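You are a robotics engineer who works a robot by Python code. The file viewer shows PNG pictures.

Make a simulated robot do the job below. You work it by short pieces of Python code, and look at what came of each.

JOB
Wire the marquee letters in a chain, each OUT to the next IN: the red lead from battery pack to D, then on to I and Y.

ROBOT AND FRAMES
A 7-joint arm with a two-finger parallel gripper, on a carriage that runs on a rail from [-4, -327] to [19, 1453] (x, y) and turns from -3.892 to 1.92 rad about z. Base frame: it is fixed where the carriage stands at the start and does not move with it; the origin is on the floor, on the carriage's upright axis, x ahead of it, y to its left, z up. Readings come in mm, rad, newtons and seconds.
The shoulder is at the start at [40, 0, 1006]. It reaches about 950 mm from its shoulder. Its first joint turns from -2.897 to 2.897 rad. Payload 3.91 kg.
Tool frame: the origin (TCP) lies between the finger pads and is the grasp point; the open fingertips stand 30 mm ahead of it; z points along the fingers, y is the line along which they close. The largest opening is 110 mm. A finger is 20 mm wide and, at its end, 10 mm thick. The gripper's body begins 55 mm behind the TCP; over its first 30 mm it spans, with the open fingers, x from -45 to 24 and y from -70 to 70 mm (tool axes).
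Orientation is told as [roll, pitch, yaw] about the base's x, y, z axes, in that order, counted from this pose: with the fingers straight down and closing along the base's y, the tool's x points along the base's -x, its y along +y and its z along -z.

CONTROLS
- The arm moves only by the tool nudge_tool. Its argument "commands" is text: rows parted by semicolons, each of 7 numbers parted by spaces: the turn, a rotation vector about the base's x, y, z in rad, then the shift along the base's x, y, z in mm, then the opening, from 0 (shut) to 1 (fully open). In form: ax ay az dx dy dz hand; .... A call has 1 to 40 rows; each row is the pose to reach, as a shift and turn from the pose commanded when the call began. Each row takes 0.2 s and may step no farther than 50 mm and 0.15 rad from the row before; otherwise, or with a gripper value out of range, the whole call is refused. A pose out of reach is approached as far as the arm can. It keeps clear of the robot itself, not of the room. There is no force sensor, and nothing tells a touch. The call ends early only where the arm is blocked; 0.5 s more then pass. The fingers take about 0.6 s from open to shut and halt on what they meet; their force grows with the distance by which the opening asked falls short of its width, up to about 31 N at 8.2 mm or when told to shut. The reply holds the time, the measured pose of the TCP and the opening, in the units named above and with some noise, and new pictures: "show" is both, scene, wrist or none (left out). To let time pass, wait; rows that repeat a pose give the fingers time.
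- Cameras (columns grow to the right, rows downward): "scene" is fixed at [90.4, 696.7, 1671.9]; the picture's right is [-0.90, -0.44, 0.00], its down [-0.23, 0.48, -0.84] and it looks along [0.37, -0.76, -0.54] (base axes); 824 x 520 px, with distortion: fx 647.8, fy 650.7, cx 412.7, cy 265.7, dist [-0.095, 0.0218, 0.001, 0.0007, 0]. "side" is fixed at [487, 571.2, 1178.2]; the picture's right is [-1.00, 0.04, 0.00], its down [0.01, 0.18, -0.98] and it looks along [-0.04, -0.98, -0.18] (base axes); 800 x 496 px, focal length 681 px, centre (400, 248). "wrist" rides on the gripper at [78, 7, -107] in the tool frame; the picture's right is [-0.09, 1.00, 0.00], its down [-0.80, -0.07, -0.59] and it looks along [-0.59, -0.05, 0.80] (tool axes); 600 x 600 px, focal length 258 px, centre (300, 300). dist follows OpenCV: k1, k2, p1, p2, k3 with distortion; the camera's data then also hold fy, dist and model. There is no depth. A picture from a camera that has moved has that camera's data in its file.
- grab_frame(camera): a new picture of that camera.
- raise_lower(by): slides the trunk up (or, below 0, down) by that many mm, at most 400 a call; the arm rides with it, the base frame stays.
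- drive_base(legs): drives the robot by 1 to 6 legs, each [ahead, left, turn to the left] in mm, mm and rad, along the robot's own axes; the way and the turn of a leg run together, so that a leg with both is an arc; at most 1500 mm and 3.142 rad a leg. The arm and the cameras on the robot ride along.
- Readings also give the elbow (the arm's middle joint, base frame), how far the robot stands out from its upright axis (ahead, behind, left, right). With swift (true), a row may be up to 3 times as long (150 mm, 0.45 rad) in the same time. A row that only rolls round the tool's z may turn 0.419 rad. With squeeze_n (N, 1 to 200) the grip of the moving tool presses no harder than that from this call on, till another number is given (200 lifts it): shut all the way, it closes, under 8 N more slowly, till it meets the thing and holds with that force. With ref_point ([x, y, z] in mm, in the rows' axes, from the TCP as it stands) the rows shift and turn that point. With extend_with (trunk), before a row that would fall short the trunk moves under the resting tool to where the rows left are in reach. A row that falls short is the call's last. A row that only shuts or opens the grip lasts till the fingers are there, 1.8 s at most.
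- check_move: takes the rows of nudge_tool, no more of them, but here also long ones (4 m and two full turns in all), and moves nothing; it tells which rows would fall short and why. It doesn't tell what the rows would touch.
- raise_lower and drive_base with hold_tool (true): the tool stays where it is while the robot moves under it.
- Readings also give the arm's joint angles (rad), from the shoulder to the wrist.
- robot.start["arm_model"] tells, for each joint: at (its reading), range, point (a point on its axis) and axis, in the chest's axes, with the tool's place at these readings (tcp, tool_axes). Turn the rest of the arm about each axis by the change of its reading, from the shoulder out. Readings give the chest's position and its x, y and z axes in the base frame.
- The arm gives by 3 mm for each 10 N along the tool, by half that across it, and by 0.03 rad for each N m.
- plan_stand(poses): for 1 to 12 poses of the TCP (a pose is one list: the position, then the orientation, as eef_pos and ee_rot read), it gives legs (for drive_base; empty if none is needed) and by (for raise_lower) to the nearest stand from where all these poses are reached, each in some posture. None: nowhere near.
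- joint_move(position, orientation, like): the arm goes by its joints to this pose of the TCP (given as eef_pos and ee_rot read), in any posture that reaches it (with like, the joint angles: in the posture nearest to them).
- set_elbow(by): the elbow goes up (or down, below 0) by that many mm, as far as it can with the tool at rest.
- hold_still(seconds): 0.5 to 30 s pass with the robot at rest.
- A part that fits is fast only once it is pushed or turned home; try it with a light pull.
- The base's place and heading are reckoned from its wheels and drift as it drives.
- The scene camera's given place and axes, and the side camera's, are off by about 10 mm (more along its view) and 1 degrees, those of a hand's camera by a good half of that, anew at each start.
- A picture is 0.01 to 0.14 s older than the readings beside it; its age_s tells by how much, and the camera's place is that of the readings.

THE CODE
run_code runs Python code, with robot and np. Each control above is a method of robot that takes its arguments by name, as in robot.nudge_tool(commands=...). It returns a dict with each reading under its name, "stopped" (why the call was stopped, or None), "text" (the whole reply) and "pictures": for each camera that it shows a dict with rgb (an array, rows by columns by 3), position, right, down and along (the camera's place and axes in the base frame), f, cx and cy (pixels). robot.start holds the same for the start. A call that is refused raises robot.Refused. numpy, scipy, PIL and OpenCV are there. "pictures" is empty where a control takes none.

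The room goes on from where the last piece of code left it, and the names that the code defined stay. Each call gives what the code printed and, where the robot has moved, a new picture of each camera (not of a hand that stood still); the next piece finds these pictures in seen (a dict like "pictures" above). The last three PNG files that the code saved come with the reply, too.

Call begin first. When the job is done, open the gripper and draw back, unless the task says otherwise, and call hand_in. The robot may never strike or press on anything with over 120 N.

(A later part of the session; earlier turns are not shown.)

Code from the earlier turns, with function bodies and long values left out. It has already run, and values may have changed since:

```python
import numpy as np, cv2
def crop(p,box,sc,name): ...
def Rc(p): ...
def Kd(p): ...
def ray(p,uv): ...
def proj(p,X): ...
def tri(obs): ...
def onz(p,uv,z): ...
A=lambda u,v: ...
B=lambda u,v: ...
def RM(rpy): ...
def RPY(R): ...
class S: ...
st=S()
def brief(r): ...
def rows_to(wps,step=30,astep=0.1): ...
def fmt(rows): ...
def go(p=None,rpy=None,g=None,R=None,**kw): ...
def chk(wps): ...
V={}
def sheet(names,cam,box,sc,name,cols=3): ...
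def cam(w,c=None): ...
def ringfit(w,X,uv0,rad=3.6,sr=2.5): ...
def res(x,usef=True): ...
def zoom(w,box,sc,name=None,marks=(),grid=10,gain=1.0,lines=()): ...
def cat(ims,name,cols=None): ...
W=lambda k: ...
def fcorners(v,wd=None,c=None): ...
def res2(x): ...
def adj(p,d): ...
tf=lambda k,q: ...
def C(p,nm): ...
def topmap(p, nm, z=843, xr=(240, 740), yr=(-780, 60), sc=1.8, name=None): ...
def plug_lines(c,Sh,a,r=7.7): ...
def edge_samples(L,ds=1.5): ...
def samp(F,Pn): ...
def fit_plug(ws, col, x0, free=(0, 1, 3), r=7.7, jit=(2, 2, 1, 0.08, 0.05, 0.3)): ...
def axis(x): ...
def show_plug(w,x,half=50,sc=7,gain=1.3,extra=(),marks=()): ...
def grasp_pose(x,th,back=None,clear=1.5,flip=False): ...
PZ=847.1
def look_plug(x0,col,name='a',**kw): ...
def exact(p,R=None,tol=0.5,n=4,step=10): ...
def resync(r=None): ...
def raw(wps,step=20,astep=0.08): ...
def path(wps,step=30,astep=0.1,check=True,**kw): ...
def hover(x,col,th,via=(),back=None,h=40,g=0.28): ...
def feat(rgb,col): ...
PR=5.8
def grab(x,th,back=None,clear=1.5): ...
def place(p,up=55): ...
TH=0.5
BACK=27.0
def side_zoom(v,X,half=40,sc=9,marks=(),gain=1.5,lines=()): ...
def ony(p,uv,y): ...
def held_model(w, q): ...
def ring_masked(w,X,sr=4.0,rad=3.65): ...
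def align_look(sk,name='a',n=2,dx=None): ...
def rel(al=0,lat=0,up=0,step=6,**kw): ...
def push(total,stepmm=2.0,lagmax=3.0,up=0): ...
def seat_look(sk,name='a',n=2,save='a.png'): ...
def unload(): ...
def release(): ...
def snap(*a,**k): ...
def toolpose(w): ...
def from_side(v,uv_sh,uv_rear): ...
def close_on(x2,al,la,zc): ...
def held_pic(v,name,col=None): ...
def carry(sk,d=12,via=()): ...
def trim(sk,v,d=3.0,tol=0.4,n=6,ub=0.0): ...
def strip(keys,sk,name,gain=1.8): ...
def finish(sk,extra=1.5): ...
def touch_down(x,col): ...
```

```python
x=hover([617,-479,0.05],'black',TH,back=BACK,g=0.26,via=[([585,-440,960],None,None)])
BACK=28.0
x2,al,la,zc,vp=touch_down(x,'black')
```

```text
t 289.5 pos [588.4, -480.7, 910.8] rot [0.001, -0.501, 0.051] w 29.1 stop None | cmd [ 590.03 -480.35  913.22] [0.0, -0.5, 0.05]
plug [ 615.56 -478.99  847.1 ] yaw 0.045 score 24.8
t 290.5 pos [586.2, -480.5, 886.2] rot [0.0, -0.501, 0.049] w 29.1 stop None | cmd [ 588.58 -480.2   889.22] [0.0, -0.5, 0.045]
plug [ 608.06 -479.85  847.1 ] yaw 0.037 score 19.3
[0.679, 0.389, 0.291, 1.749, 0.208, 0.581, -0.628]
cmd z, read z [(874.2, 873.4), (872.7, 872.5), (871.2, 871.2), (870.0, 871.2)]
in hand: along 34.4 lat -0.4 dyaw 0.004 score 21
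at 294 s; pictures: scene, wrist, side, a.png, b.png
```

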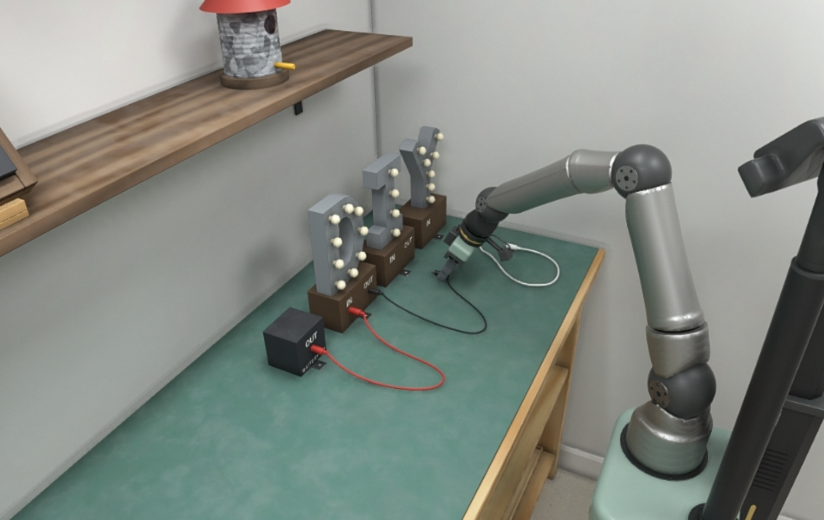

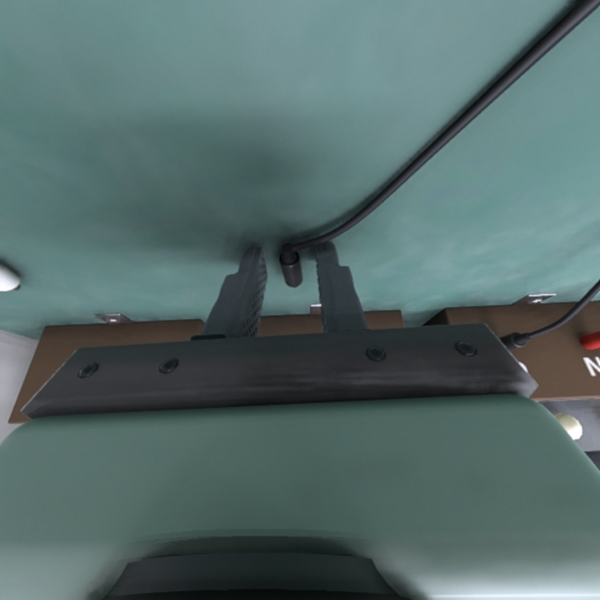

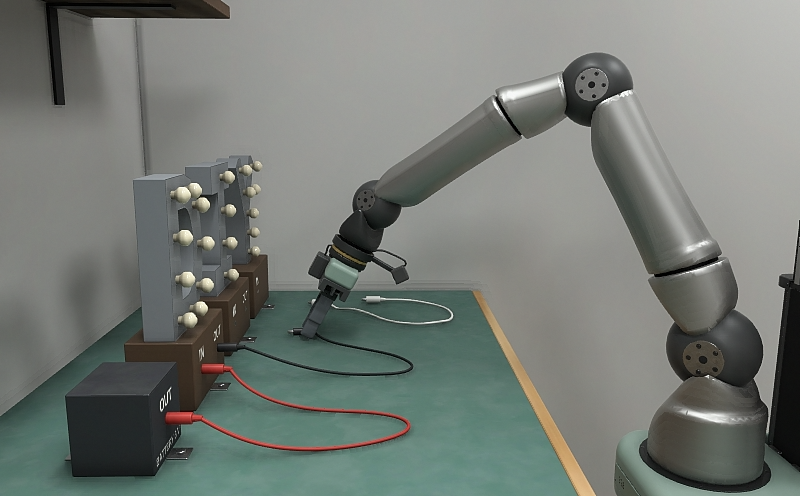

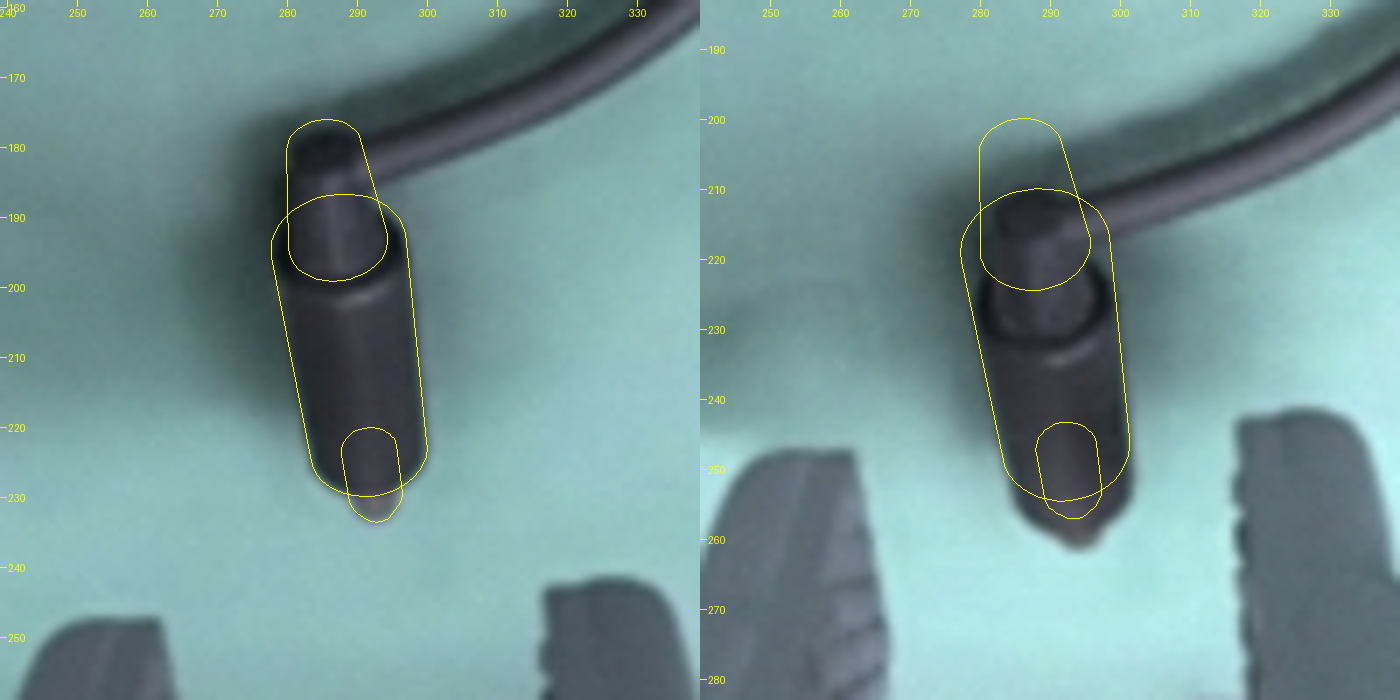

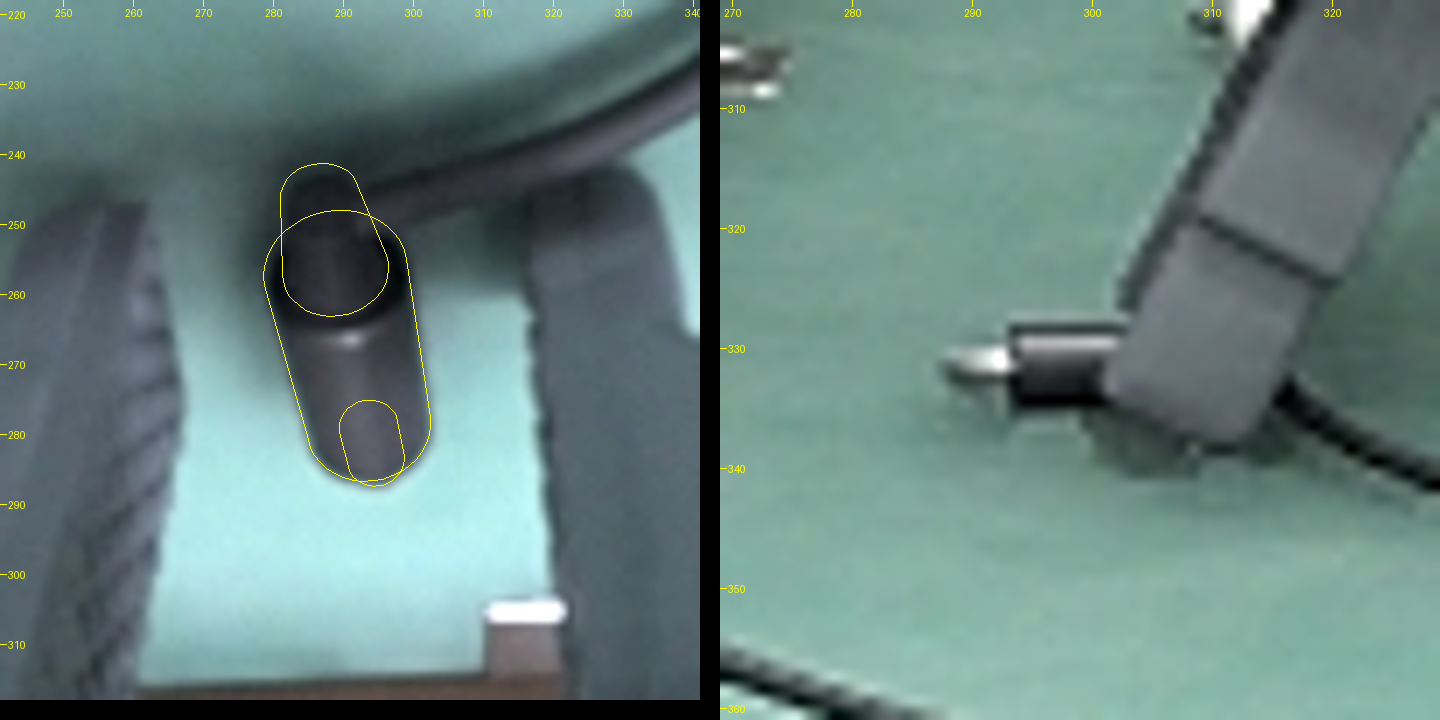

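```python
go(st.p+[0,0,6]); yaw=RPY(st.R)[2]
xs=np.array([x[0]+8.7*np.cos(yaw),x[1]+8.7*np.sin(yaw),PZ,x[3],0,PR])
x2,al,la,zc,vp=touch_down(xs,'black')
```

```text
t 294.8 pos [580.9, -478.8, 874.7] rot [0.001, -0.499, 0.042] w 29.2 stop None | cmd [ 581.38 -479.69  876.02] [-0.0, -0.5, 0.037]
cmd z, read z [(874.2, 875.7), (872.7, 872.8), (871.2, 872.0), (870.0, 871.9)]
in hand: along 25.3 lat 0.0 dyaw 0.017 score 19
at 298 s; pictures: scene, wrist, side, b.png
```

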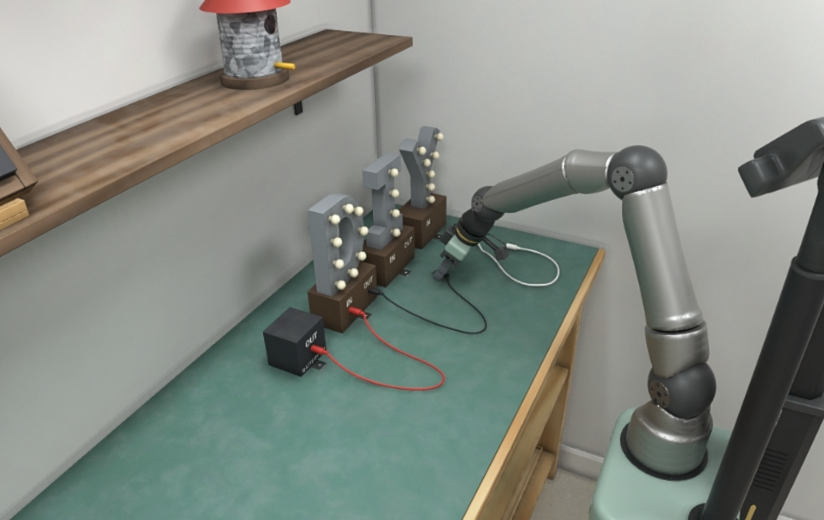

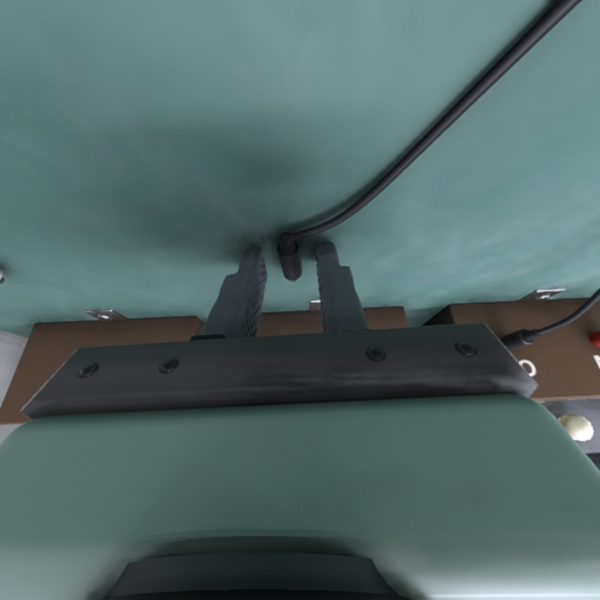

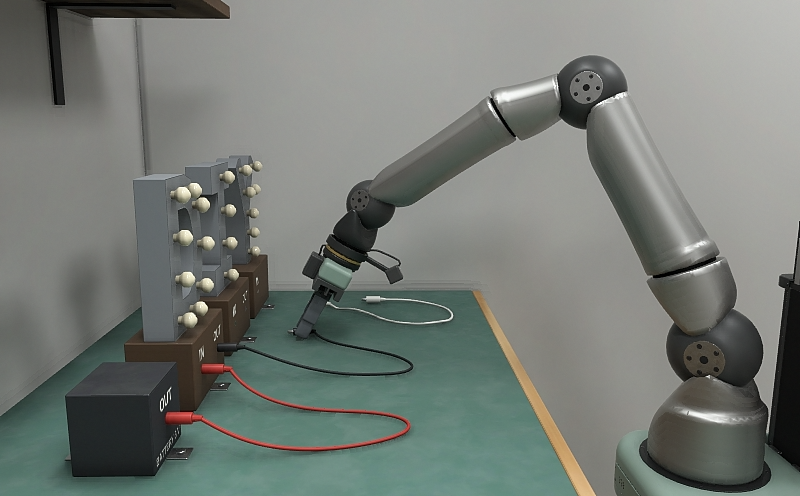

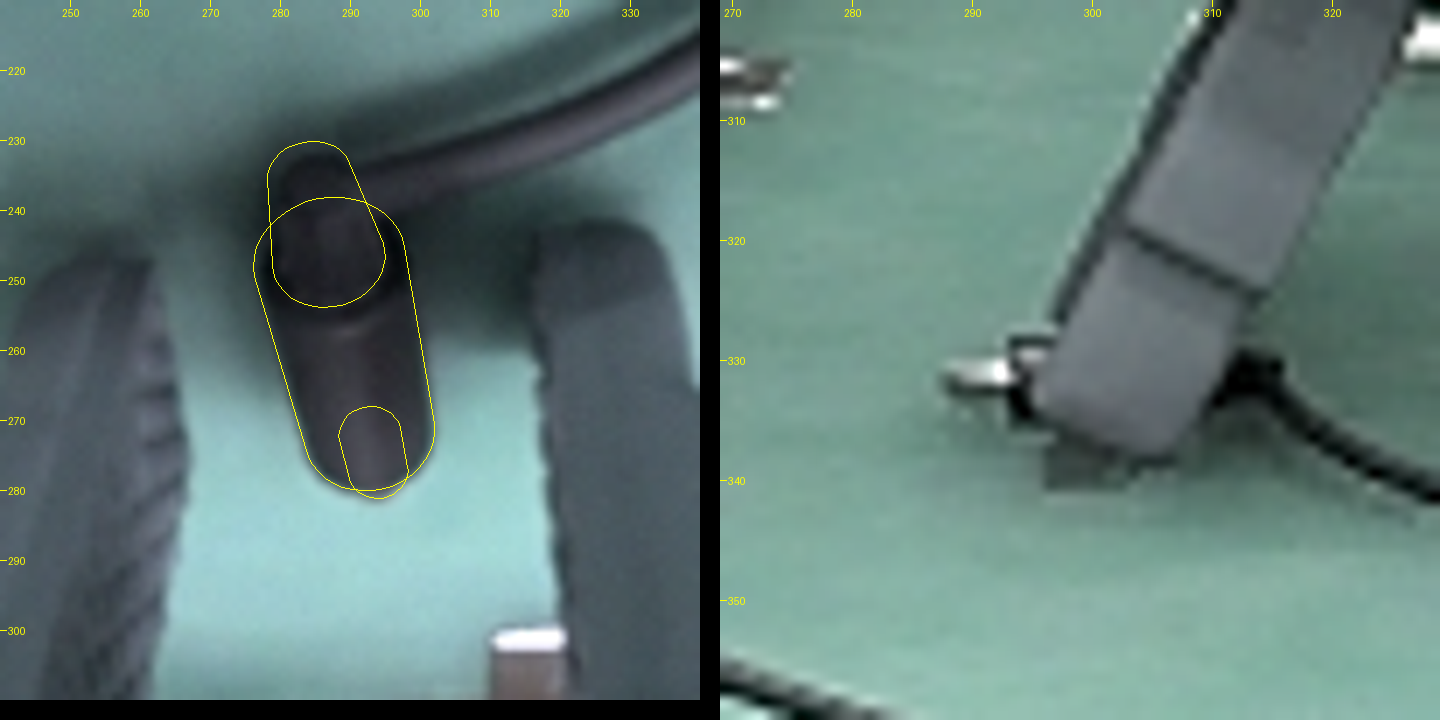

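```python
v=close_on(x2,26.5,la,870.6)
q=np.array([28.0,-0.1,-24.5,0,0])
carry('II')
v=align_look('II'); held_pic(V['held'],'c.png')
```

```text
t 298.6 pos [588.6, -480.5, 870.9] rot [0.001, -0.501, 0.042] w 29.2 stop None | cmd [ 588.88 -479.41  871.2 ] [0.0, -0.5, 0.037]
t 299.8 pos [588.5, -480.6, 870.9] rot [0.001, -0.501, 0.042] w 10.4 stop None | cmd [ 588.88 -479.41  871.2 ] [0.0, -0.5, 0.037]
t 303.3 pos [647.0, -413.9, 904.2] rot [0.001, -0.499, -0.017] w 10.4 stop None | cmd [ 646.99 -415.18  905.27] [-0.0, -0.5, -0.018]
wrist: ring [294.54 288.97] pred [293.19 289.37] sc 220 n 38 | socket-tip along 11.30 lat -0.99 up 0.80 | TCP [ 646.8 -413.8  904.3]
at 304 s; pictures: scene, wrist, side, a.png, c.png
```

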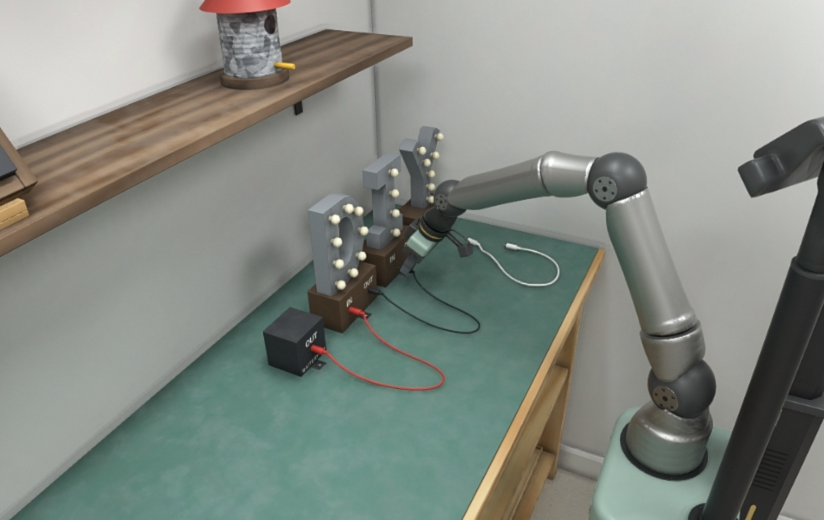

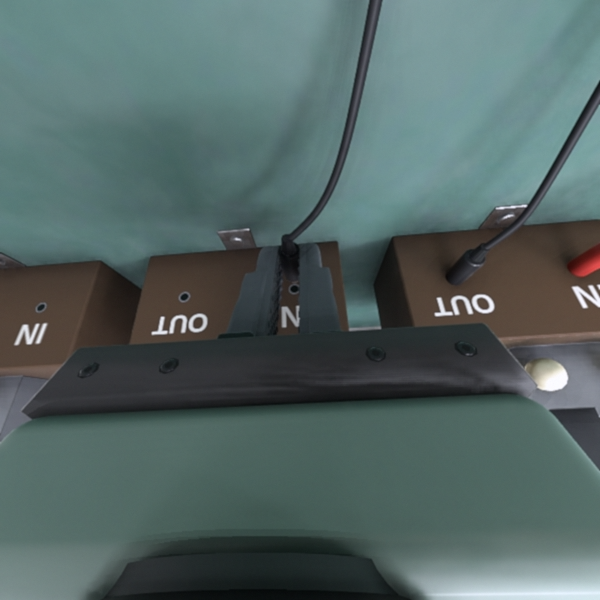

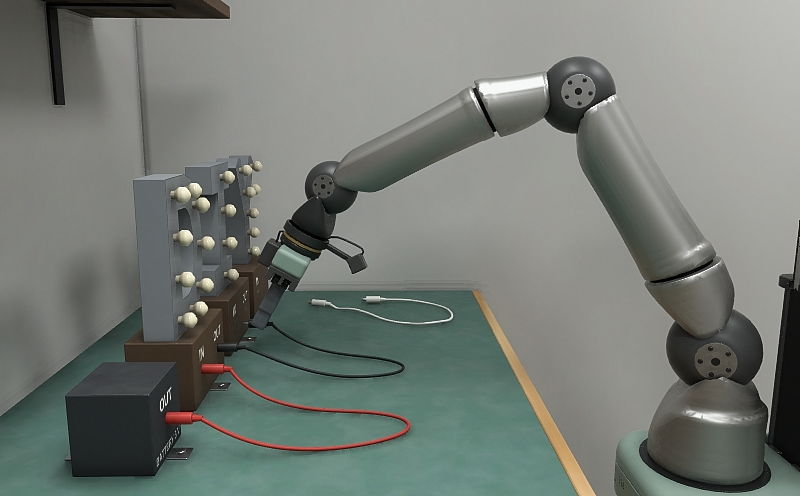

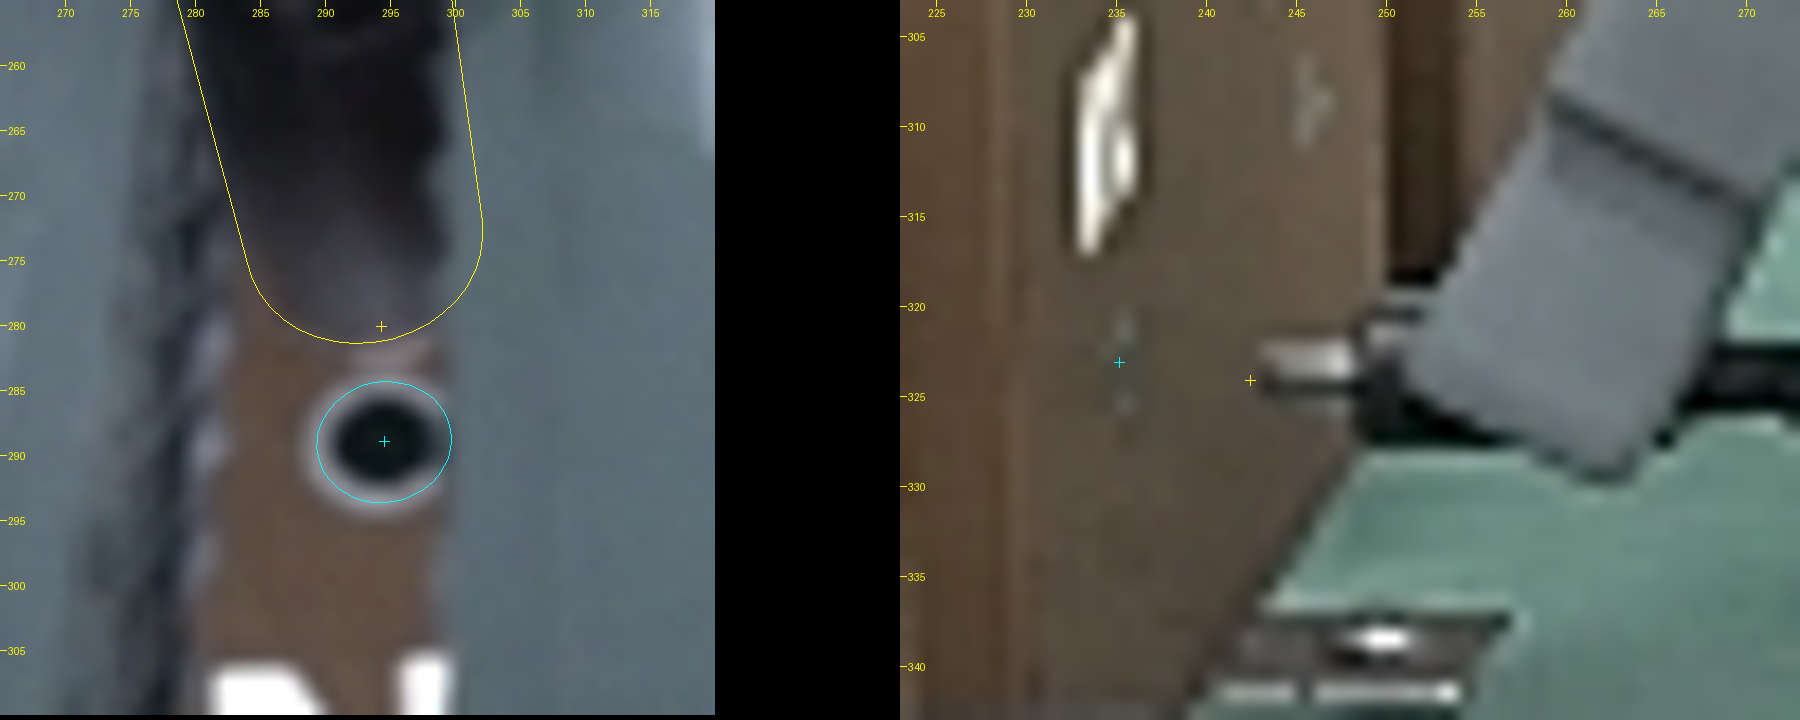

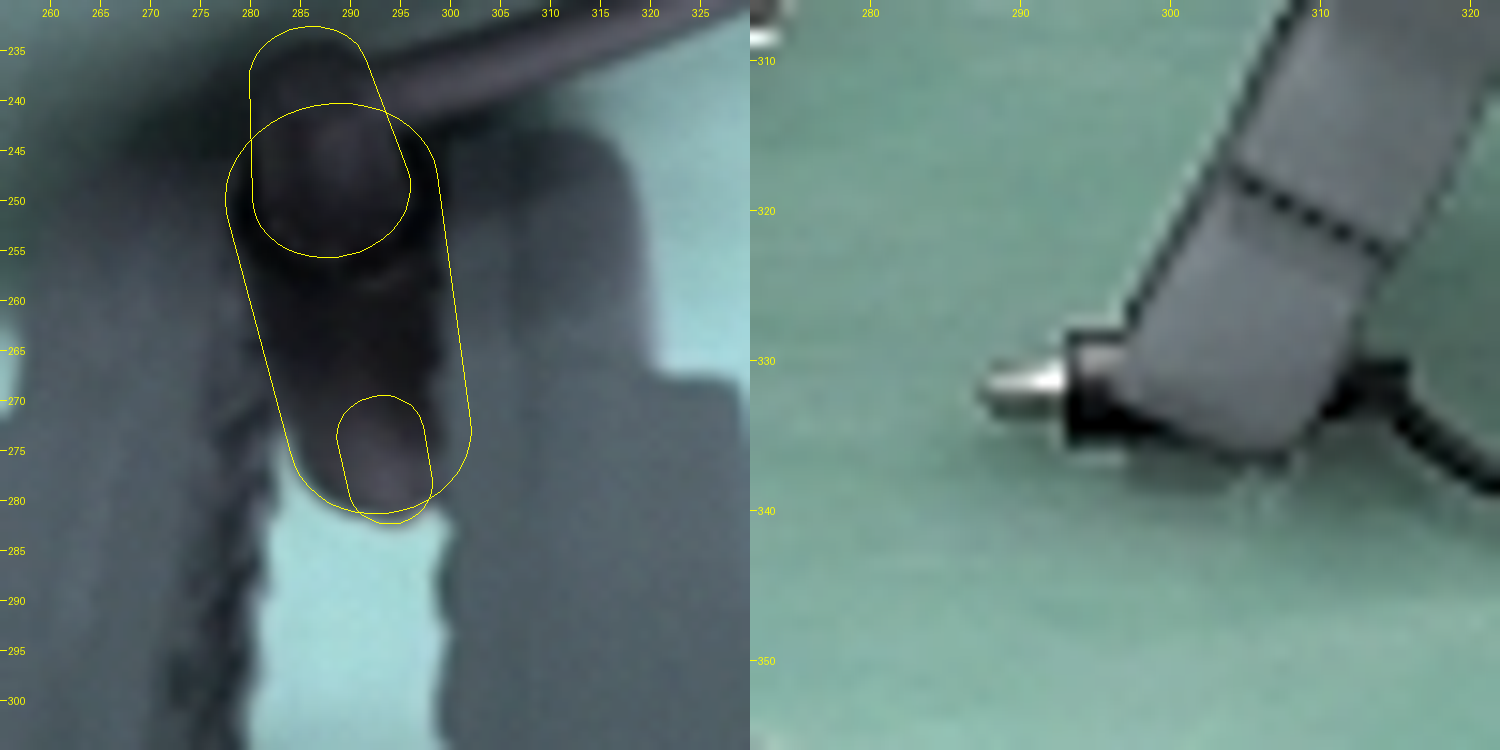

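```python
q=np.array([28.0,0.05,-24.2,0,0])
rel(7.5,-0.9,0.6,step=3)
v=align_look('II')
v=trim('II',v,ub=0.2)
```

```text
t 304.8 pos [653.3, -416.1, 905.6] rot [0.001, -0.499, -0.017] w 10.4 stop None | cmd [ 654.47 -416.21  905.87] [-0.0, -0.5, -0.018]
wrist: ring [294.82 281.71] pred [294.17 281.91] sc 83 n 15 | socket-tip along 4.25 lat -0.22 up -1.42 | TCP [ 653.2 -416.2  905.5]
wrist: ring [294.29 282.26] pred [293.69 283.41] sc 112 n 19 | socket-tip along 3.46 lat -0.54 up -0.59 | TCP [ 653.5 -415.5  904.2]
wrist: ring [295.44 281.77] pred [294.39 281.87] sc 100 n 14 | socket-tip along 2.06 lat 0.36 up -0.14 | TCP [ 655.4 -416.   904.8]
aligned
at 307 s; pictures: scene, wrist, side, a.png
```

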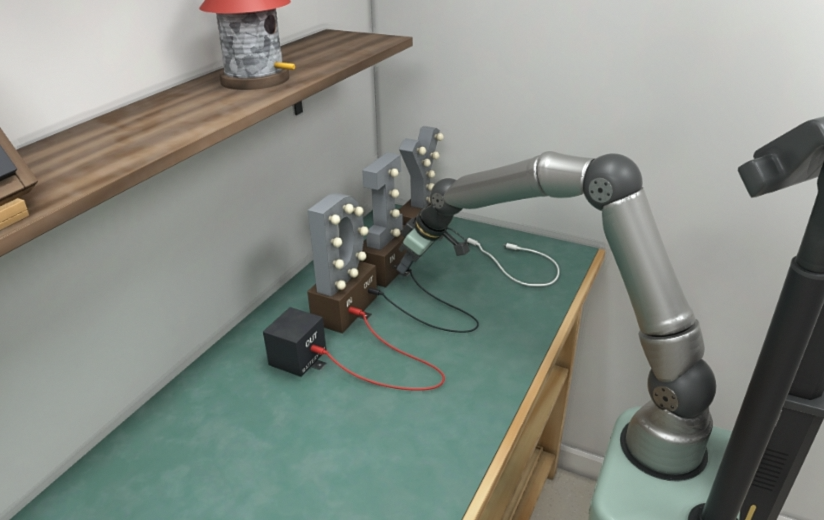

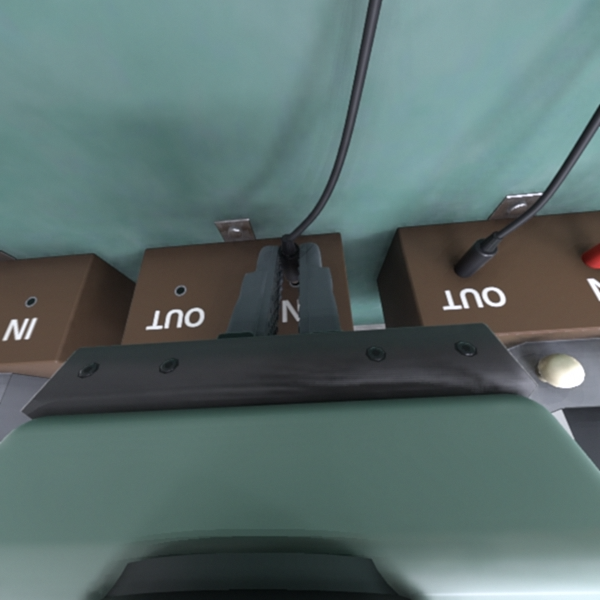

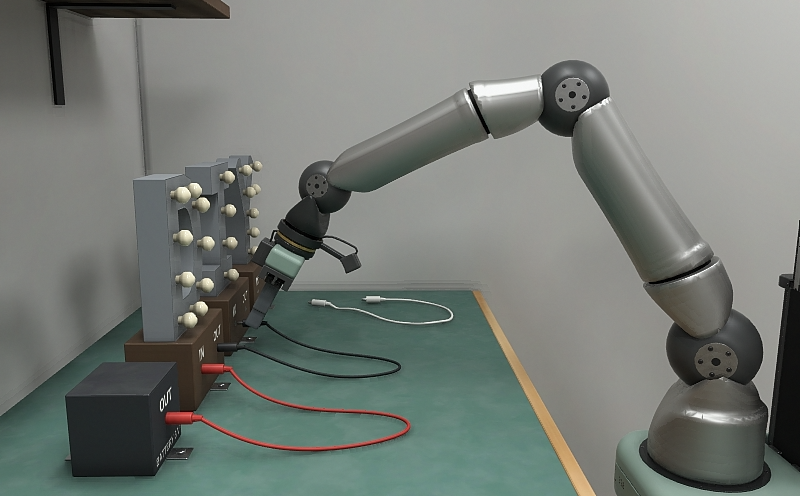

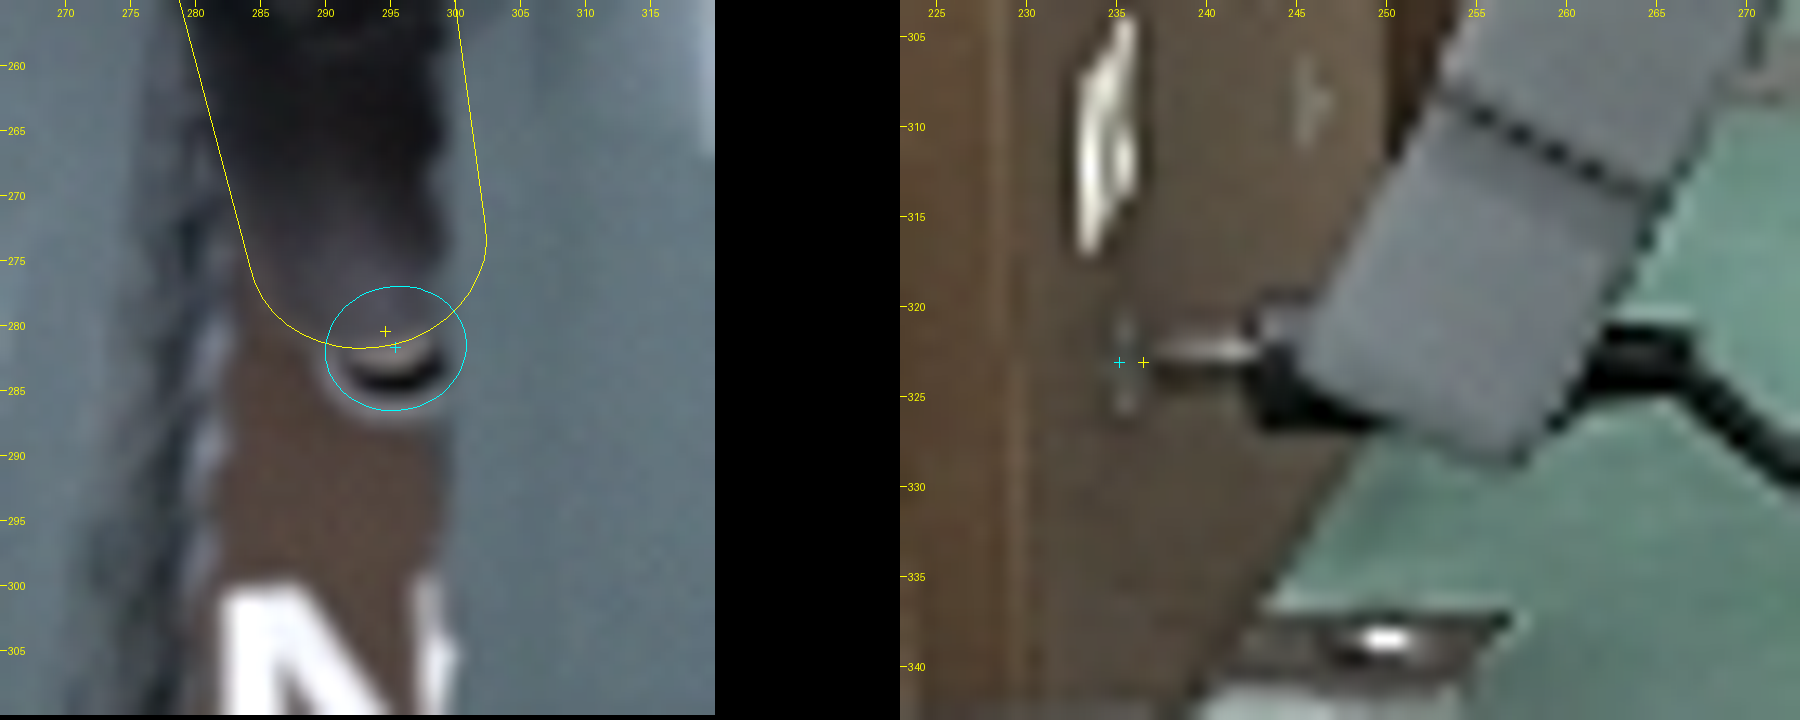

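```python
push(7.5,1.5,lagmax=99)
v=seat_look('II')
```

```text
cmd 1.5 got along 1.9 lat 0.0 up -0.2 [0.002, -0.499, -0.017] 10.4
cmd 3.0 got along 0.7 lat 0.2 up 0.6 [0.002, -0.499, -0.015] 10.4
cmd 4.5 got along 2.1 lat 0.2 up 0.4 [0.002, -0.498, -0.017] 10.4
cmd 6.0 got along 4.4 lat -0.7 up -0.4 [0.005, -0.495, -0.017] 10.4
cmd 7.5 got along 3.9 lat -0.1 up 0.9 [0.005, -0.493, -0.016] 10.4
TCP [ 659.3 -416.2  905.7] cmd [ 663.16 -416.94  904.67]
at 310 s; pictures: scene, wrist, side, a.png
```

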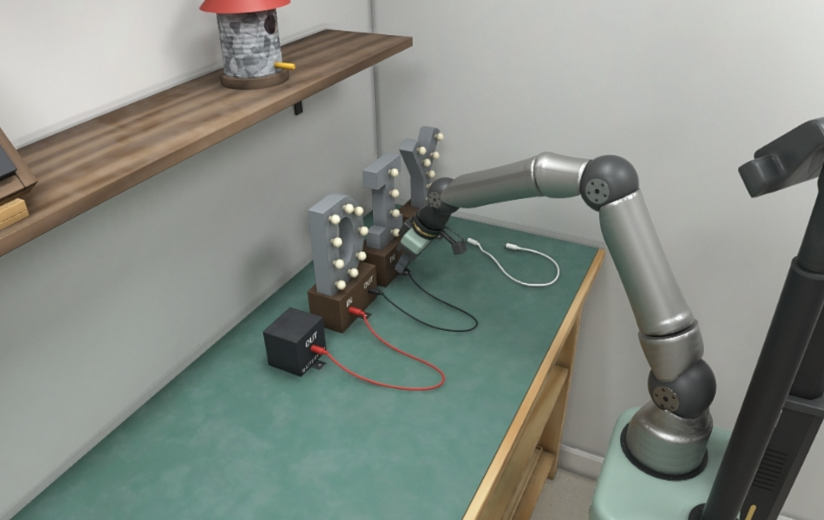

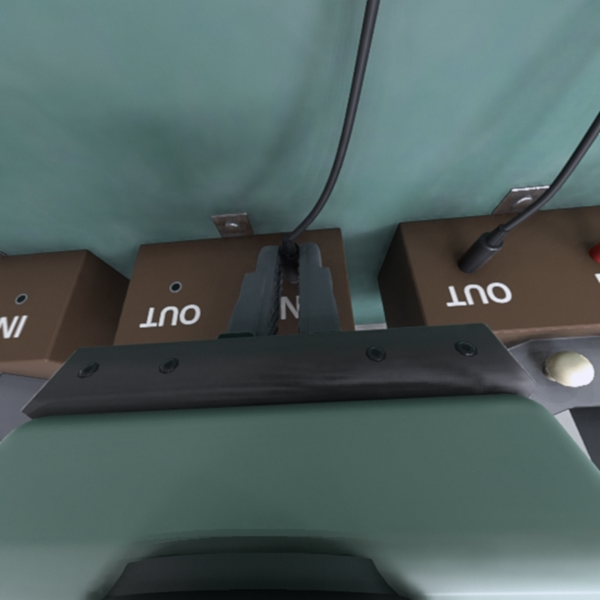

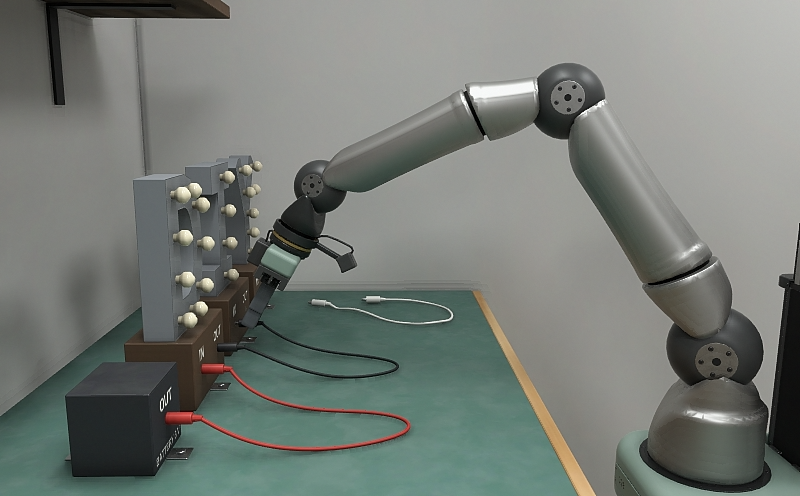

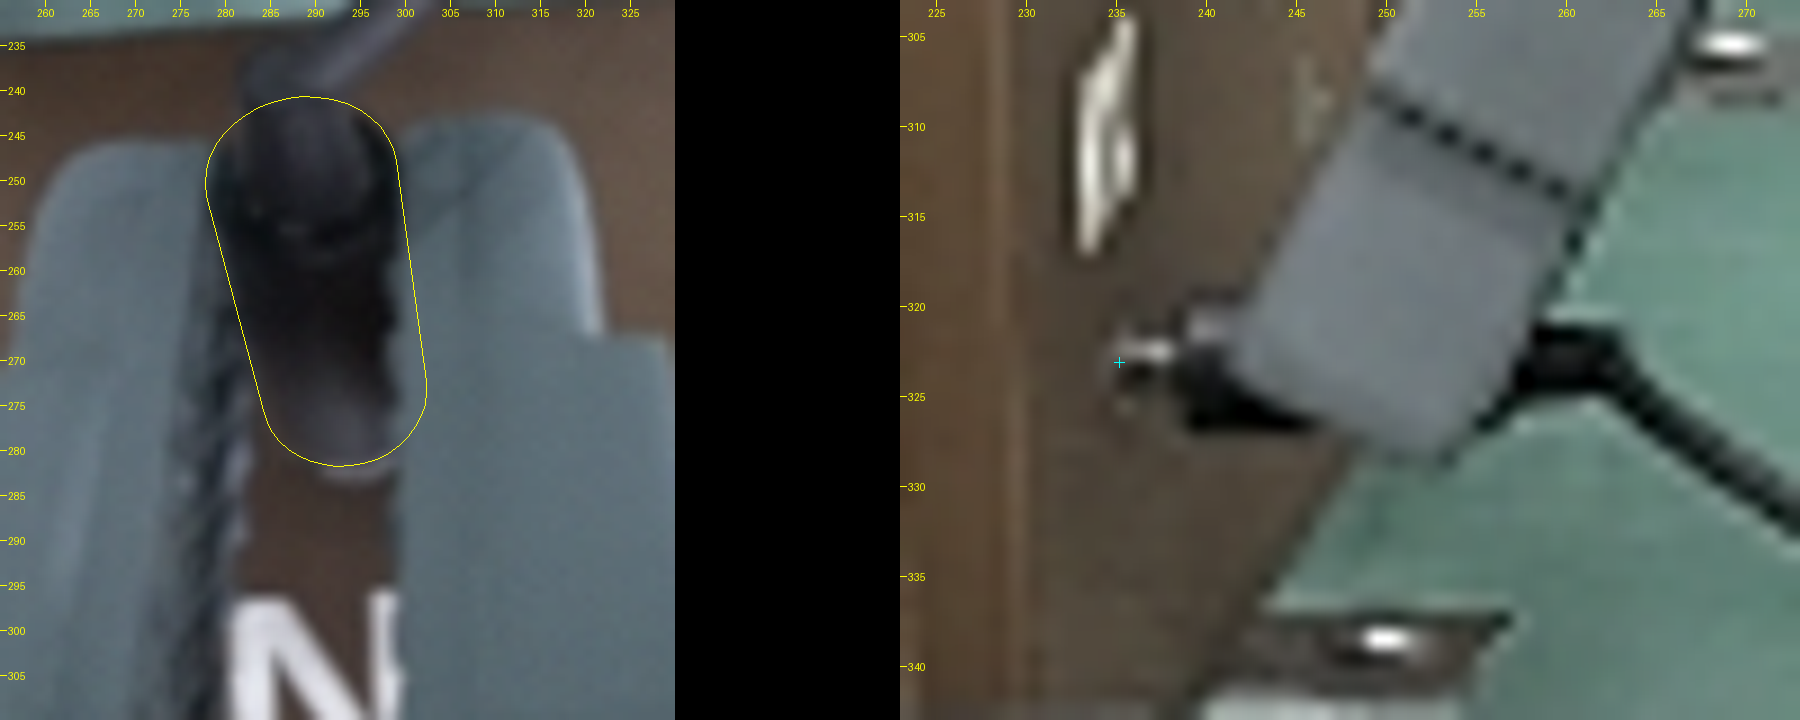

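```python
push(10.5,1.5,lagmax=99)
v=seat_look('II')
```

```text
cmd 1.5 got along 0.5 lat 0.0 up 0.0 [0.003, -0.492, -0.014] 10.4
cmd 3.0 got along 2.1 lat 0.6 up -0.3 [0.003, -0.49, -0.016] 10.4
cmd 4.5 got along 3.8 lat 0.6 up 0.0 [0.002, -0.487, -0.017] 10.4
cmd 6.0 got along 5.7 lat -1.1 up 0.2 [0.004, -0.487, -0.017] 10.4
cmd 7.5 got along 6.3 lat 0.2 up -0.5 [0.003, -0.49, -0.016] 10.4
cmd 9.0 got along 7.1 lat 0.0 up -0.9 [0.005, -0.487, -0.02] 10.4
cmd 10.5 got along 7.1 lat 0.0 up -0.8 [0.005, -0.483, -0.017] 10.4
TCP [ 666.4 -416.3  904.9] cmd [ 673.66 -417.13  904.67]
at 314 s; pictures: scene, wrist, side, a.png
```

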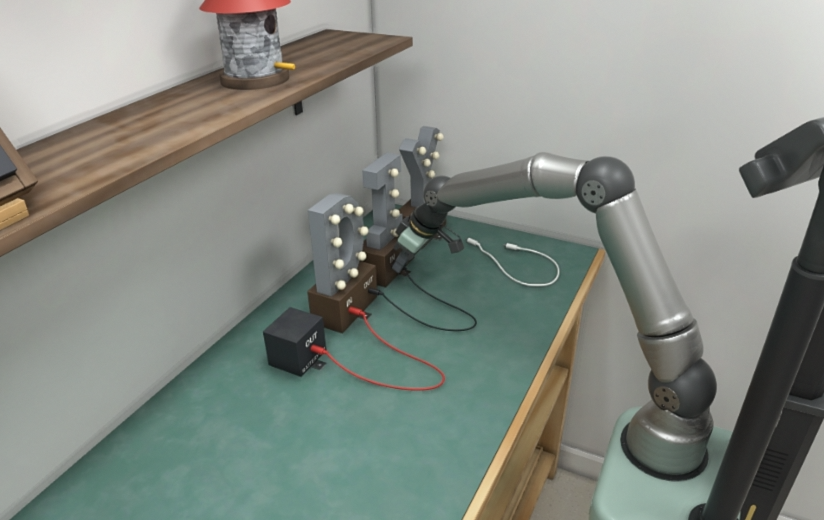

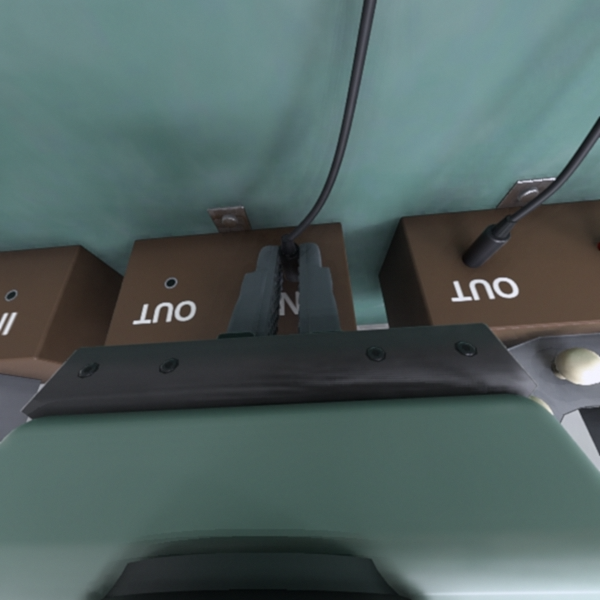

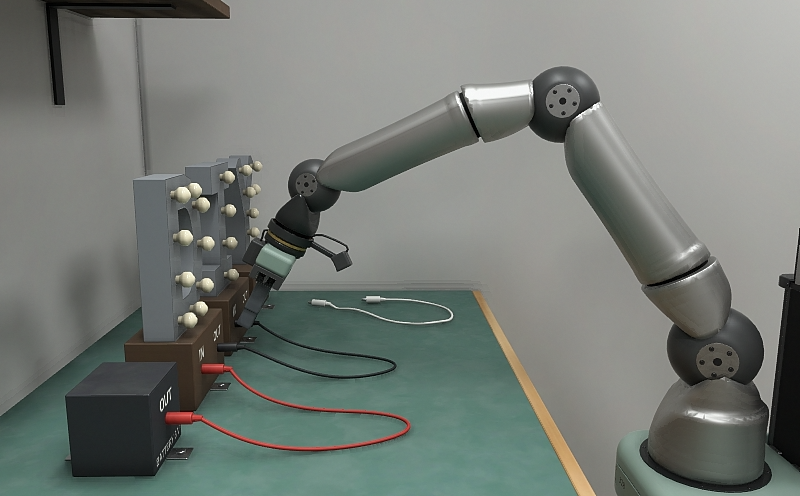

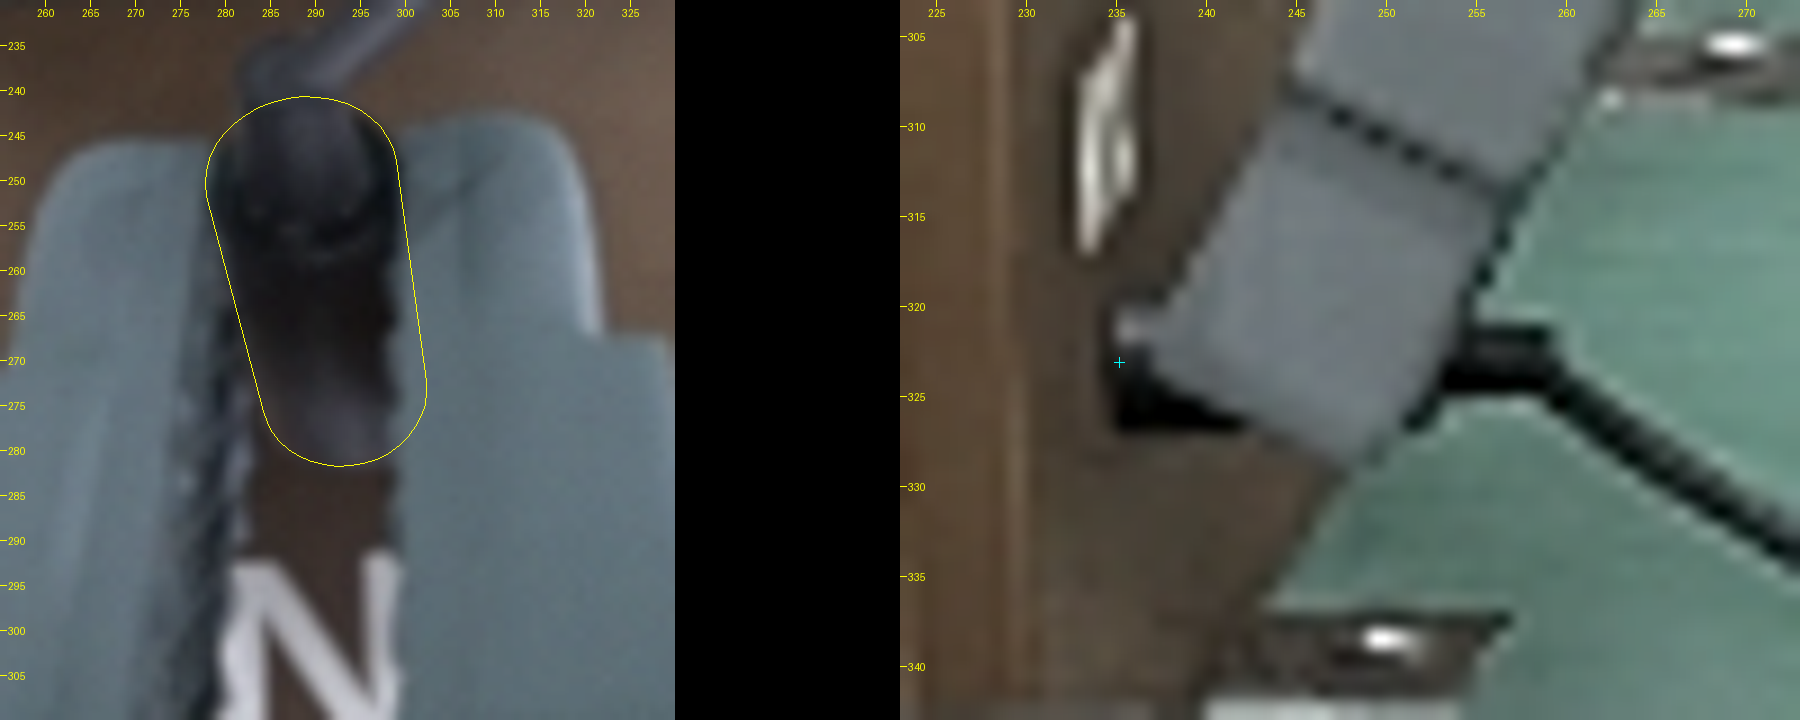

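```python
v=finish('II',extra=1.0)
```

```text
!! time_s: 314.6
eef_pos: [666.5, -416.3, 904.9]
ee_rot: [0.005, -0.482, -0.017]
gripper_width: 10.4
joint angles: [0.394, 0.497, 0.176, 1.51, 0.049, 0.675, -0.271]
elbow: [235.2, -348.9, 1199.3]
joints allow a turn about the tool's z of: [3.84, -3.491]
trunk travel left (down, up): [-331.0, 259.0]
robot x, y, heading: [-6.0, -267.5, 0.006]
stands out: [692.0, 209.0, 1935.0, 269.0]
chest position: [-4.0, -269.0, 885.2]
chest axes: [[1.0, 0.0032, 0.0013], [-0.0032, 1.0, -0.0002], [-0.0013, 0.0002, 1.0]]
Traceback (most recent call last):
  File "code36", line 30, in rel
    def rel(al=0,lat=0,up=0,step=6,**kw): return go(st.p+al*NRM+lat*LAT+up*UP,step=step,**kw)
                                                 ~~^^^^^^^^^^^^^^^^^^^^^^^^^^^^^^^^^^^^^^^^^^
  File "code3", line 36, in go
    return path([(p,RM(rpy) if rpy is not None else R,g)],**kw)
  File "code23", line 14, in path
    return _path(wps,step,astep,**kw)
  File "code3", line 32, in path
    raise RuntimeError('move fell short')
RuntimeError: move fell short
at 315 s; pictures: scene, wrist, side
```

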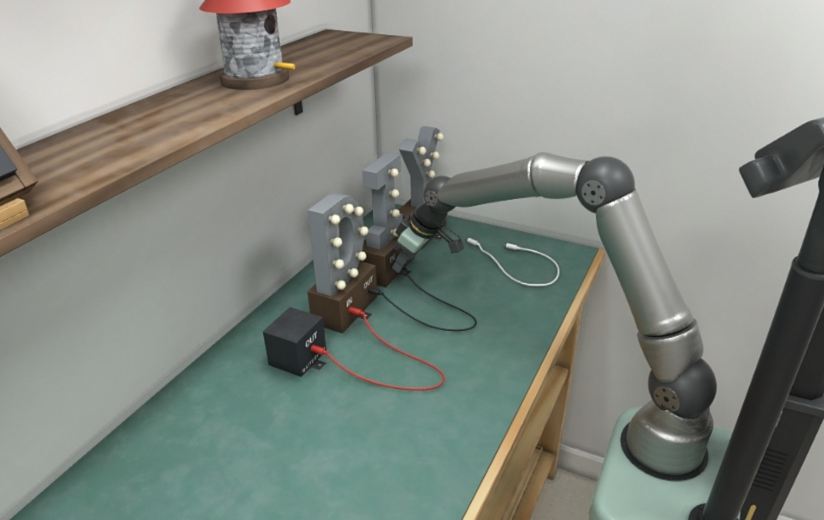

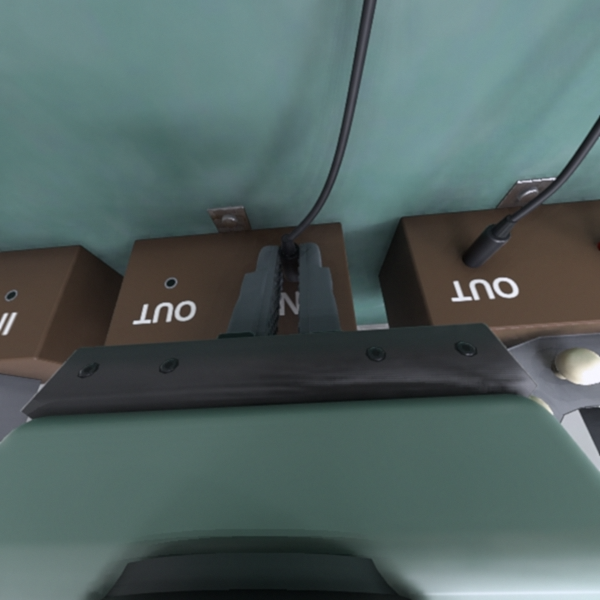

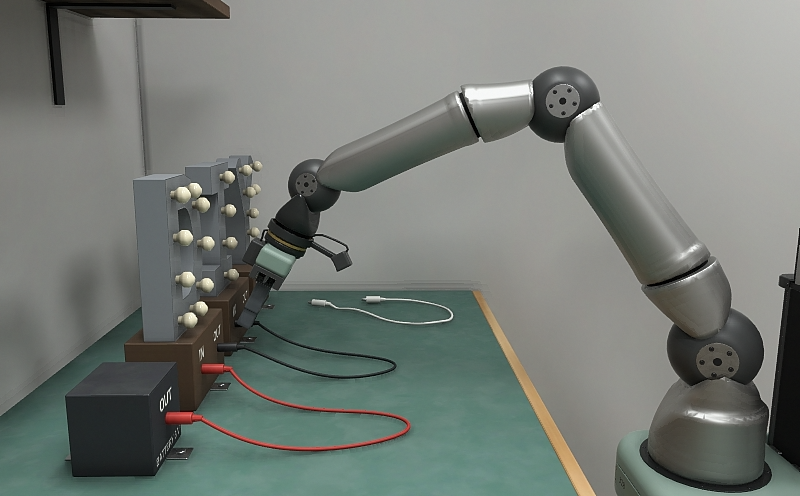

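```python
v=finish('II',extra=0)
```

```text
t 316.3 pos [666.2, -416.2, 904.6] rot [0.004, -0.493, -0.018] w 10.4 stop None | cmd [ 667.99 -417.03  904.67] [-0.0, -0.5, -0.018]
t 317.1 pos [666.1, -416.2, 904.7] rot [0.003, -0.5, -0.014] w 12.0 stop None | cmd [ 667.99 -417.03  904.67] [-0.0, -0.5, -0.018]
t 318.4 pos [665.8, -416.1, 904.2] rot [0.001, -0.508, -0.021] w 11.8 stop None | cmd [ 664.49 -416.96  904.67] [-0.0, -0.5, -0.018]
t 322.5 pos [608.0, -415.9, 950.8] rot [-0.004, -0.502, -0.019] w 29.6 stop None | cmd [ 609.5  -415.97  949.67] [-0.0, -0.5, -0.018]
at 323 s; pictures: scene, wrist, side, a.png, b.png
```

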